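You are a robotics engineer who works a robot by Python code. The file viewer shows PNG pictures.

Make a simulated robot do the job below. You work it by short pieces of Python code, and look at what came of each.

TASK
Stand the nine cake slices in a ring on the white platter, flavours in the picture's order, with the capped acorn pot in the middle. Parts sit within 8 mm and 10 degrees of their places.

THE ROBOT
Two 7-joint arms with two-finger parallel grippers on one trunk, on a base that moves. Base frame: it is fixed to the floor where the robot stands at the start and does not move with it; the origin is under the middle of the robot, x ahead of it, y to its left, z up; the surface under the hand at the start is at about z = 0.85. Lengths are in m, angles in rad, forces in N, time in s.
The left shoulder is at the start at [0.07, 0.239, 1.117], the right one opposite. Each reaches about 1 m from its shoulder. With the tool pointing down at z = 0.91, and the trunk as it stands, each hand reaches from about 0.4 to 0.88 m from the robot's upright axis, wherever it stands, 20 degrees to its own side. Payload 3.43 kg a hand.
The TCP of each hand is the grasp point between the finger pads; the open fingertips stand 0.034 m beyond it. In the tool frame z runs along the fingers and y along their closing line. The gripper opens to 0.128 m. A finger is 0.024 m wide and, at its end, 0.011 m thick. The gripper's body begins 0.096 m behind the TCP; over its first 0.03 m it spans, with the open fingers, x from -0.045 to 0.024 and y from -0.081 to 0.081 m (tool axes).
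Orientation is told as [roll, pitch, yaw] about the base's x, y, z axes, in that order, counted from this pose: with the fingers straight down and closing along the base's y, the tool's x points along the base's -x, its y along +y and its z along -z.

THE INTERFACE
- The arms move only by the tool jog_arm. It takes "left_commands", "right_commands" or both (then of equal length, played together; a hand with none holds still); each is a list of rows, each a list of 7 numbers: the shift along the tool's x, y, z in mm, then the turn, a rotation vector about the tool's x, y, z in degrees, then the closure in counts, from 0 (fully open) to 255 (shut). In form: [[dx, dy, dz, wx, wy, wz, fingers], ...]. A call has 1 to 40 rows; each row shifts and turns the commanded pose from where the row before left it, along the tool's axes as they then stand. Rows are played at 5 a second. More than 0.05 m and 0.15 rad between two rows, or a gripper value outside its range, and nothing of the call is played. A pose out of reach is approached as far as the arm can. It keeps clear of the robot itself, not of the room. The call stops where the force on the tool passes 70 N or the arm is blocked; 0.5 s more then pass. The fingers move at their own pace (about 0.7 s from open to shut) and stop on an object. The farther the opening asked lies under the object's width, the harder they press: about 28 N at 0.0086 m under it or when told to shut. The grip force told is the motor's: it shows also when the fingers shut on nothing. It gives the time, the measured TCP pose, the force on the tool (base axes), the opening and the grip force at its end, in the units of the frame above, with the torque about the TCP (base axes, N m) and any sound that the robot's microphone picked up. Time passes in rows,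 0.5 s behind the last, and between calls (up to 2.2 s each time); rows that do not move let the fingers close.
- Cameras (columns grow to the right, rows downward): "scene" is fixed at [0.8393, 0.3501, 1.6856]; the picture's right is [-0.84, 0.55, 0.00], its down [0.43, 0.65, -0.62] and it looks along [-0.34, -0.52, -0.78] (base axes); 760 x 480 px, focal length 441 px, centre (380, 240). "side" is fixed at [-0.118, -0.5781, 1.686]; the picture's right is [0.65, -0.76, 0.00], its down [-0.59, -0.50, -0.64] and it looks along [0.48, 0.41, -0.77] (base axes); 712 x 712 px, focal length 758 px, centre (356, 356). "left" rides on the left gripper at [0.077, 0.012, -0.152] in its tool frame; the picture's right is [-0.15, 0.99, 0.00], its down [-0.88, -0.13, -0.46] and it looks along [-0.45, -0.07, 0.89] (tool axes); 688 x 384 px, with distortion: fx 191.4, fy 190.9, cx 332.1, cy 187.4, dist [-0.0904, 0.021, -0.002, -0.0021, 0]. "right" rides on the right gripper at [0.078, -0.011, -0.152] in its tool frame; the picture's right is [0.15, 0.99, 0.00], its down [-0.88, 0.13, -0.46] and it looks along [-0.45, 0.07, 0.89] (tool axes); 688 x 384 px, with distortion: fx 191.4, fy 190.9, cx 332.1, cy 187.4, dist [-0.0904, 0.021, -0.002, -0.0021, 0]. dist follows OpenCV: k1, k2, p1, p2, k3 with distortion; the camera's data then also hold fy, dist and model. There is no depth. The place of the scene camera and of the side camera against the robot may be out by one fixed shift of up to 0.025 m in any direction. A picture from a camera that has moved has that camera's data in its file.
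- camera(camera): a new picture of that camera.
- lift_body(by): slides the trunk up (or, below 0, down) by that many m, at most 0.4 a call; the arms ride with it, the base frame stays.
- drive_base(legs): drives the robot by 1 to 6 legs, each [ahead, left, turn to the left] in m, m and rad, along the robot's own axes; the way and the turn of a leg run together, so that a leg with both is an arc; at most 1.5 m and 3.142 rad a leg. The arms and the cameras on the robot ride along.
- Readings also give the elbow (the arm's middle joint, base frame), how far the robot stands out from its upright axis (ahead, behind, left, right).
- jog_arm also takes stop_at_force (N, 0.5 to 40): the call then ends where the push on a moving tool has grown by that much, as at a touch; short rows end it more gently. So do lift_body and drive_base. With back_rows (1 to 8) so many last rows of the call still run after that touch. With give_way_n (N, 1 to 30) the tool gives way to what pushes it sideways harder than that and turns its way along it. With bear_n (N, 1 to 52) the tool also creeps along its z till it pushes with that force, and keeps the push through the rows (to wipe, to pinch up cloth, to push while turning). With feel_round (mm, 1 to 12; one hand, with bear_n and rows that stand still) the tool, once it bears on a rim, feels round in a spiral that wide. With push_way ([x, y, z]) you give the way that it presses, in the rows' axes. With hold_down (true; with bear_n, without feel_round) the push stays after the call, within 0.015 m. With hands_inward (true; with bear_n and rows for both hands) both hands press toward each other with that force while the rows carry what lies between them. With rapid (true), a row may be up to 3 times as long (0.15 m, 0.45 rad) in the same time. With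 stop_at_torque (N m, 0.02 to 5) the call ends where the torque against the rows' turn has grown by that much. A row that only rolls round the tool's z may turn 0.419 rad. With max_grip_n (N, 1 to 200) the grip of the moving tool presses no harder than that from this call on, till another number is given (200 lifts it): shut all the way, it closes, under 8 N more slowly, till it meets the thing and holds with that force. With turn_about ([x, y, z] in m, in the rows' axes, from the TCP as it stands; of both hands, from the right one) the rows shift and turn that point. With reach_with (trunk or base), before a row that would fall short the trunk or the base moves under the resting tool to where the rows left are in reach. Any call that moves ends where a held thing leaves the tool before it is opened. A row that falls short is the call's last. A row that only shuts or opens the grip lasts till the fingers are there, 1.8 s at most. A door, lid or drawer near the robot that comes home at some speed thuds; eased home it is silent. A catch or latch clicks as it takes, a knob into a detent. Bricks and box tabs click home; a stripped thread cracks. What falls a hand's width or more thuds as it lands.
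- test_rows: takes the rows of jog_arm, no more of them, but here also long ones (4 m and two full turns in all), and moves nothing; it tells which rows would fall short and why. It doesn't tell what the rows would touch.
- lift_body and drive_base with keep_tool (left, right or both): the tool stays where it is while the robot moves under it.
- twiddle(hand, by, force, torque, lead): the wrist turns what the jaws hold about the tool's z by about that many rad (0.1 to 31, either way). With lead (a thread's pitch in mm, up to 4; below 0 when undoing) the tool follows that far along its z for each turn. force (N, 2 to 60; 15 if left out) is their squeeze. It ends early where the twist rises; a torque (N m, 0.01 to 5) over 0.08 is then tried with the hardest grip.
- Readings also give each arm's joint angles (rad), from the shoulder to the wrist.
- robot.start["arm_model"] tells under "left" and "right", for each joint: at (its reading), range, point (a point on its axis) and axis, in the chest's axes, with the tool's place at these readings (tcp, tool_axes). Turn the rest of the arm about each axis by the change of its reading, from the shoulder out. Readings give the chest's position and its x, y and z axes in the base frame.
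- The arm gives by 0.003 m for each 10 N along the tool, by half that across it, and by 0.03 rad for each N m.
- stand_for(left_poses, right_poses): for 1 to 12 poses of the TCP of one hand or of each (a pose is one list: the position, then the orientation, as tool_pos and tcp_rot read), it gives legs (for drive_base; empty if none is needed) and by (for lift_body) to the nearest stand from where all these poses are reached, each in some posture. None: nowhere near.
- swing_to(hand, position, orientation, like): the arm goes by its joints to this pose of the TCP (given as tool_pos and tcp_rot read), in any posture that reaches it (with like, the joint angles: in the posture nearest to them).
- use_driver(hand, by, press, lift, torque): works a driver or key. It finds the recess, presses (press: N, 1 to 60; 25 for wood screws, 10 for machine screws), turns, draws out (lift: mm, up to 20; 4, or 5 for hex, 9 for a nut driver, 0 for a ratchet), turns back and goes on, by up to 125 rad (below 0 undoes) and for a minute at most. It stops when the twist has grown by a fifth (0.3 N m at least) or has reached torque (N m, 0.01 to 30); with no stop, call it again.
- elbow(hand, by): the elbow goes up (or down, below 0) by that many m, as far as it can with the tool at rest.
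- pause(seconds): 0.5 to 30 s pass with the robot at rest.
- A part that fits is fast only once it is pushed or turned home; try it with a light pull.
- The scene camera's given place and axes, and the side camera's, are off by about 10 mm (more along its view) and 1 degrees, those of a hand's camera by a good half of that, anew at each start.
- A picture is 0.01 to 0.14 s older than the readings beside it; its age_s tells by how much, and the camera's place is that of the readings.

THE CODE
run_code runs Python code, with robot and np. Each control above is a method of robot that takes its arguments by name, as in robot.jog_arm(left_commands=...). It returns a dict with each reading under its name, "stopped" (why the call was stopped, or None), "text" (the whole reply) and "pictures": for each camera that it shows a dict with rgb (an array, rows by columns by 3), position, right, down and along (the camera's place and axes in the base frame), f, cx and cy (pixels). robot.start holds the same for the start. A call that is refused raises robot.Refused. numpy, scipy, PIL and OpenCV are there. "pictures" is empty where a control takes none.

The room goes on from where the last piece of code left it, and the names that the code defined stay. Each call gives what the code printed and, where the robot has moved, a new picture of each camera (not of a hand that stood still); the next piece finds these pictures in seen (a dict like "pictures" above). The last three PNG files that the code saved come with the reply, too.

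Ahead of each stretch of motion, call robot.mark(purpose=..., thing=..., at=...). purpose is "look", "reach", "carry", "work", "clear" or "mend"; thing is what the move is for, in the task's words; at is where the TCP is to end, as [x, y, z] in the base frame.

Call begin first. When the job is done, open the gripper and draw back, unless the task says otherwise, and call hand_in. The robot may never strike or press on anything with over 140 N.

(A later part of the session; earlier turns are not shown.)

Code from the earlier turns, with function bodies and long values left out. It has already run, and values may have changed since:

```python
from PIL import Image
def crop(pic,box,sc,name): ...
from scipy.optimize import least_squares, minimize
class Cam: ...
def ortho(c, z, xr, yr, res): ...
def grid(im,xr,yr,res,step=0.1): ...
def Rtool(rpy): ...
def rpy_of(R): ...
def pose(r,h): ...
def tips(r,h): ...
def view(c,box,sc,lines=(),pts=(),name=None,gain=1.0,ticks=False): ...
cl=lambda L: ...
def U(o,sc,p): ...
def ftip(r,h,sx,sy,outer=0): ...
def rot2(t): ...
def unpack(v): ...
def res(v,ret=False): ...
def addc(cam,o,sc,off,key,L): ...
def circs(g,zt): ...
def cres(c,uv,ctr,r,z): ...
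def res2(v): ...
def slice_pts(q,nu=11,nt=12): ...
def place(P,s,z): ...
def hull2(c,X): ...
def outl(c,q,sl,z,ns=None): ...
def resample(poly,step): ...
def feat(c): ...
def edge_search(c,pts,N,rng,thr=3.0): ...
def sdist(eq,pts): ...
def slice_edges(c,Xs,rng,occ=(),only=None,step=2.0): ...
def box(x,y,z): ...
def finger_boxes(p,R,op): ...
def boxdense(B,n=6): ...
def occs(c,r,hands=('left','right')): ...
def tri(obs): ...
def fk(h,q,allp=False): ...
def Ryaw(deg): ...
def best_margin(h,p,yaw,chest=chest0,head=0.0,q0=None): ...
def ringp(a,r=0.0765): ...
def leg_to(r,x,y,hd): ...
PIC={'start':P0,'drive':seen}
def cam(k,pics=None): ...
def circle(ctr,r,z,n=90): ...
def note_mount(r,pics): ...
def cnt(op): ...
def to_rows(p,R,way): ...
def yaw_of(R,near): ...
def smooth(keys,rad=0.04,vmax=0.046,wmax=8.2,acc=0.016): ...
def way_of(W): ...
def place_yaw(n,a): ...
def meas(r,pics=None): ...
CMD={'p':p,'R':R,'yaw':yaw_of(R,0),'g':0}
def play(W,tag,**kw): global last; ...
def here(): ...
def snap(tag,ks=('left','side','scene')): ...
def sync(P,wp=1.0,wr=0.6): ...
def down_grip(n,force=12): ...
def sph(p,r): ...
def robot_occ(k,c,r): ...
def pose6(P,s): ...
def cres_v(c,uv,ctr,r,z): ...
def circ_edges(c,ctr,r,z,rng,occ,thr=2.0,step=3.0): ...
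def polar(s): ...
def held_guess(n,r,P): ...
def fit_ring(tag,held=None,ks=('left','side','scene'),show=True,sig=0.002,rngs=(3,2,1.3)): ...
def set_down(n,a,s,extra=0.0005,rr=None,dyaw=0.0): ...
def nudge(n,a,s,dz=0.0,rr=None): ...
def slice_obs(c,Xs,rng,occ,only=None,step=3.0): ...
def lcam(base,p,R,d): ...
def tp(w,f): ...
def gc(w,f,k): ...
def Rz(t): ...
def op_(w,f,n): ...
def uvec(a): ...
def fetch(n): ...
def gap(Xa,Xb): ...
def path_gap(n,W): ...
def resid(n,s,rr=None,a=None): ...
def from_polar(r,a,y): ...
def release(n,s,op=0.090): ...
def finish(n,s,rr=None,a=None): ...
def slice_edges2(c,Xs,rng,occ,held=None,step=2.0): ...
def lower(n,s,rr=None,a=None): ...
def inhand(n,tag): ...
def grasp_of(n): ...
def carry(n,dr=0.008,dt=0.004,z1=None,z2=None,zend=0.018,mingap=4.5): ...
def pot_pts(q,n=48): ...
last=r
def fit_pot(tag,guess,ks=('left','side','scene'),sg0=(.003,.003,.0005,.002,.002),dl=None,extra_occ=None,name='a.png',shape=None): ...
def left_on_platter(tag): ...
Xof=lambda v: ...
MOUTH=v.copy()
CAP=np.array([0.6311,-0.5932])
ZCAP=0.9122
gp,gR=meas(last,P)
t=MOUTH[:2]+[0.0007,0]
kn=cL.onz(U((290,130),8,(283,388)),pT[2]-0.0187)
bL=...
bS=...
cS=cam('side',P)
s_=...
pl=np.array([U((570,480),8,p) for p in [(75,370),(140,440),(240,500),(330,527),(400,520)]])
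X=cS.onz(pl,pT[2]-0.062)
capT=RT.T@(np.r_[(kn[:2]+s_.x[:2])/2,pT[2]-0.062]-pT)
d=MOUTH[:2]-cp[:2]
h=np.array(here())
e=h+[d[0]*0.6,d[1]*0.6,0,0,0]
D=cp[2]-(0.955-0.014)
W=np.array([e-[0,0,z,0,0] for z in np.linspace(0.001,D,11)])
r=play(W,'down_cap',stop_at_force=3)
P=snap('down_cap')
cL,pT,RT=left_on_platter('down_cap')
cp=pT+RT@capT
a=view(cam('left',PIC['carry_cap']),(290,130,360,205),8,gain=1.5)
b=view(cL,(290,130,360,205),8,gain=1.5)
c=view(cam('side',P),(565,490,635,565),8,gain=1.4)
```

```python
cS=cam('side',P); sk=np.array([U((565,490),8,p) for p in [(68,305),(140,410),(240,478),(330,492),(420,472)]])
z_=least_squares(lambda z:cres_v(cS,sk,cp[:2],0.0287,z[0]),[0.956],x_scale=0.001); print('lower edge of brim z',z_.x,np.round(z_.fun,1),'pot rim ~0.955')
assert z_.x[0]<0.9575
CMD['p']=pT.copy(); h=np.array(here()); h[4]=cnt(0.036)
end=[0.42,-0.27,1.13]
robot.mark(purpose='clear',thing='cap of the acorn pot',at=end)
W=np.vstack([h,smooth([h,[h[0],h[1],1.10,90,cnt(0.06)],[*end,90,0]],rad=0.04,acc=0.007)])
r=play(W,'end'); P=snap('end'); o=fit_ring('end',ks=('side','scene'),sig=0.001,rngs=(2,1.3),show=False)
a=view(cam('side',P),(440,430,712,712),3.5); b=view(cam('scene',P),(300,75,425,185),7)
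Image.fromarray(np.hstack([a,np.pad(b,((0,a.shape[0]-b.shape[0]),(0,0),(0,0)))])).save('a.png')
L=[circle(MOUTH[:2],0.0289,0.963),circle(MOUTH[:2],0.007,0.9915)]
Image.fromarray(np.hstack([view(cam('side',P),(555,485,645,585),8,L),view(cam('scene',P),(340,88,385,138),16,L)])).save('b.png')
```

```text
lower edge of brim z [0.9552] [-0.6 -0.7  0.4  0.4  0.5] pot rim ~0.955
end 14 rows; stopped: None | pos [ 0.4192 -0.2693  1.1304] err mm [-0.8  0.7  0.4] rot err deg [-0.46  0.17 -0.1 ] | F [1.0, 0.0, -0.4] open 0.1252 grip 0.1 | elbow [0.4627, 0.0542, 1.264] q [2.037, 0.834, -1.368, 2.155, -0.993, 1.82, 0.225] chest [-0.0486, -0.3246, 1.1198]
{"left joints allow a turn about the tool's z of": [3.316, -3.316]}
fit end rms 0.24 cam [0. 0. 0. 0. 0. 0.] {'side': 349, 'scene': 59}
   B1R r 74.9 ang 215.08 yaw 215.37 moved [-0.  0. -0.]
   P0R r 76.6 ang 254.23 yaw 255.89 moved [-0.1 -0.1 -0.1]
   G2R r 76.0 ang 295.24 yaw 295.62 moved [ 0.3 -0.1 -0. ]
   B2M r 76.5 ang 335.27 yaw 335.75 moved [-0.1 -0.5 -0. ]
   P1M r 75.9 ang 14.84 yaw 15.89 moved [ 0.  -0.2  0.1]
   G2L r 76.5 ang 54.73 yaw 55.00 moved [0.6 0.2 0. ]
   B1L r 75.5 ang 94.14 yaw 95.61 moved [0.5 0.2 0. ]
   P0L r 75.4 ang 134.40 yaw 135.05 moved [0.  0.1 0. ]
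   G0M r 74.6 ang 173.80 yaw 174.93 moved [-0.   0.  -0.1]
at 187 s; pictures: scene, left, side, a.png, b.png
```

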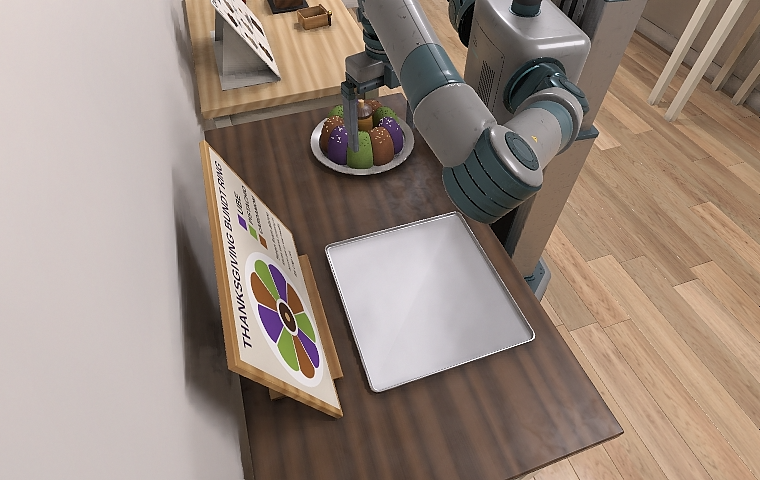

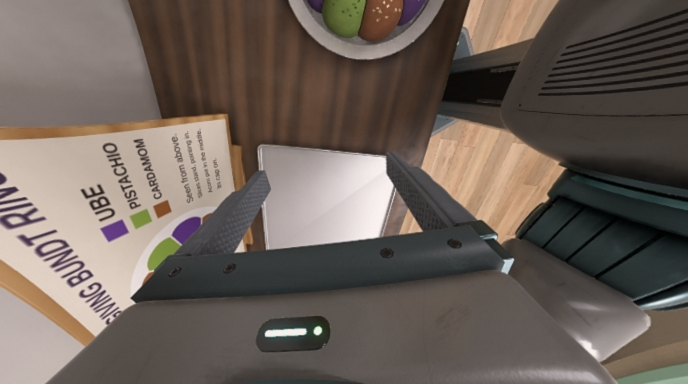

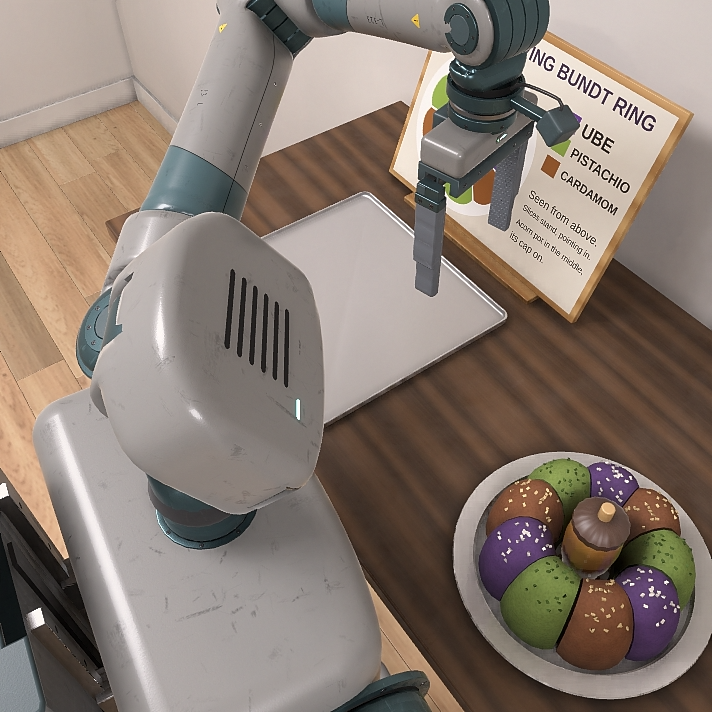

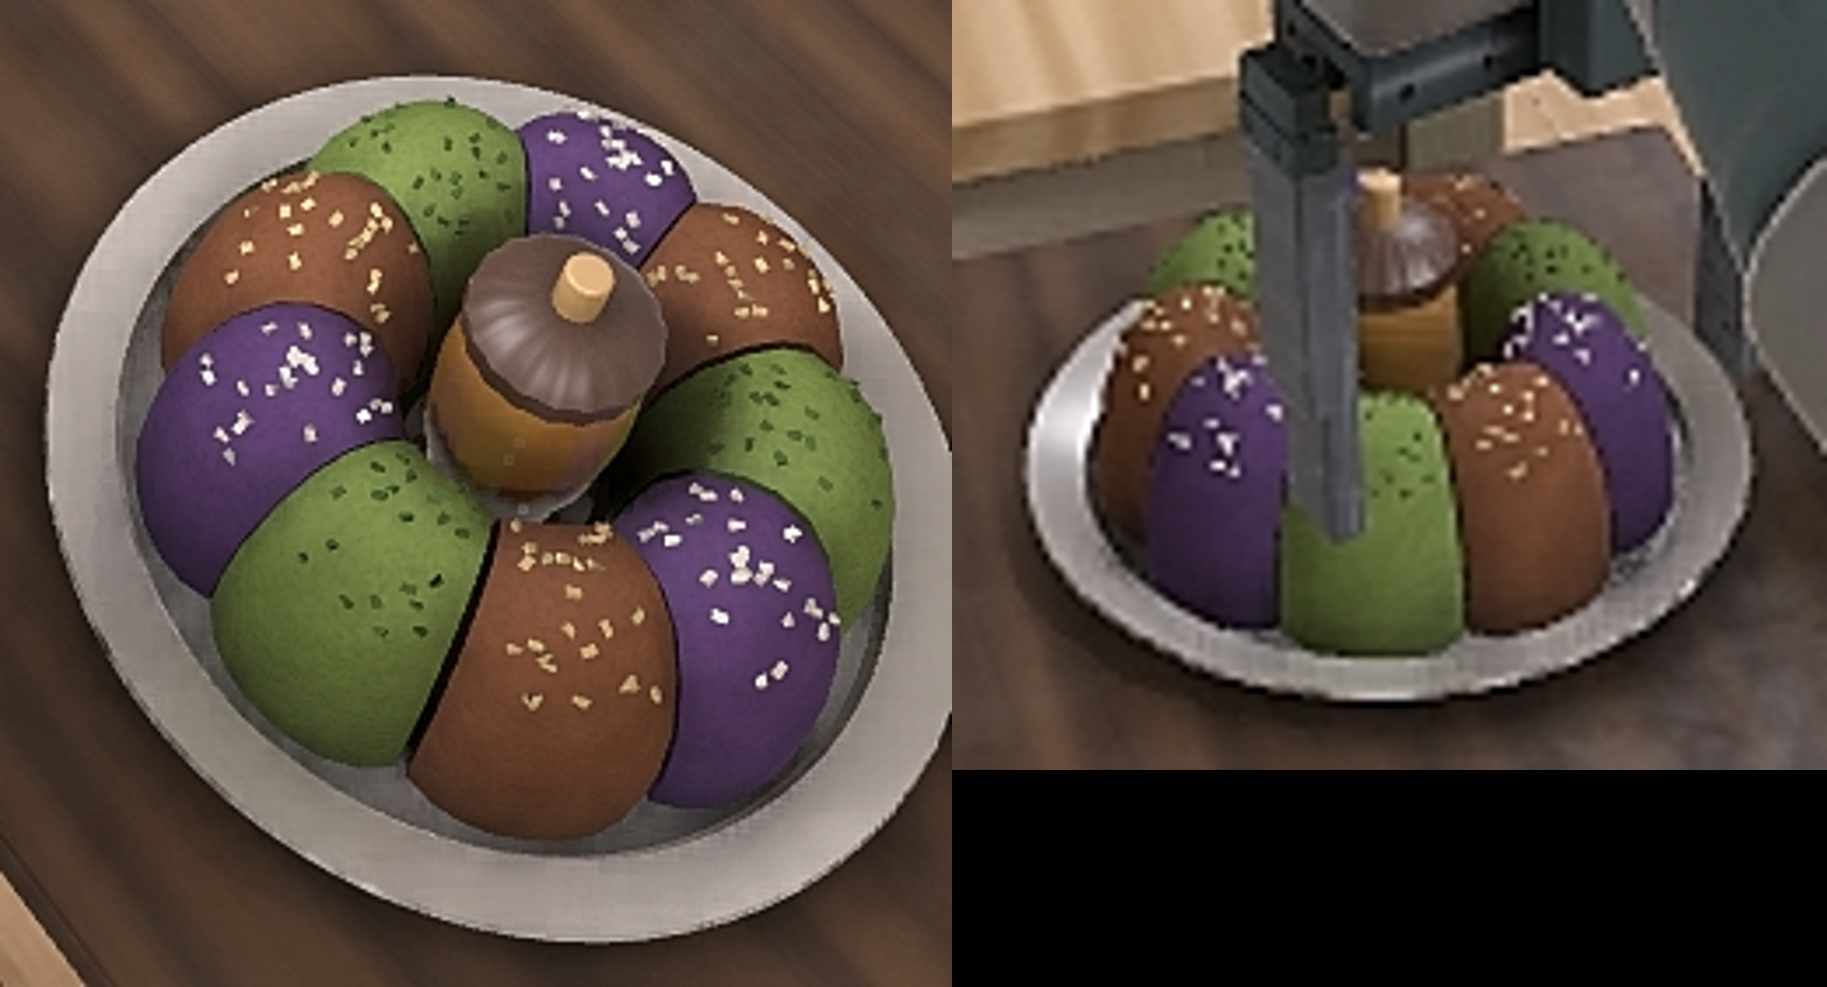

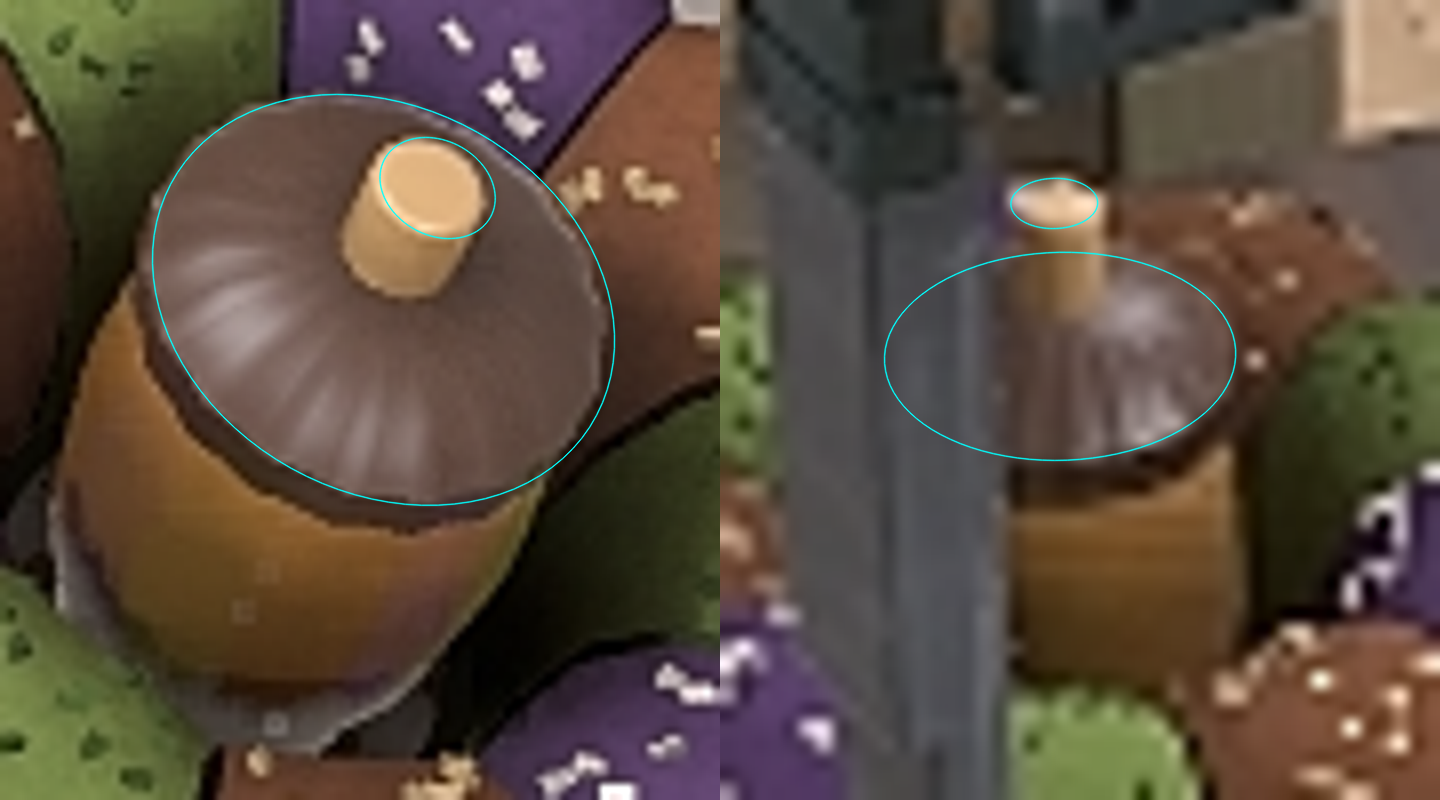

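Request:
hand_in()

```text
Handed in.
```

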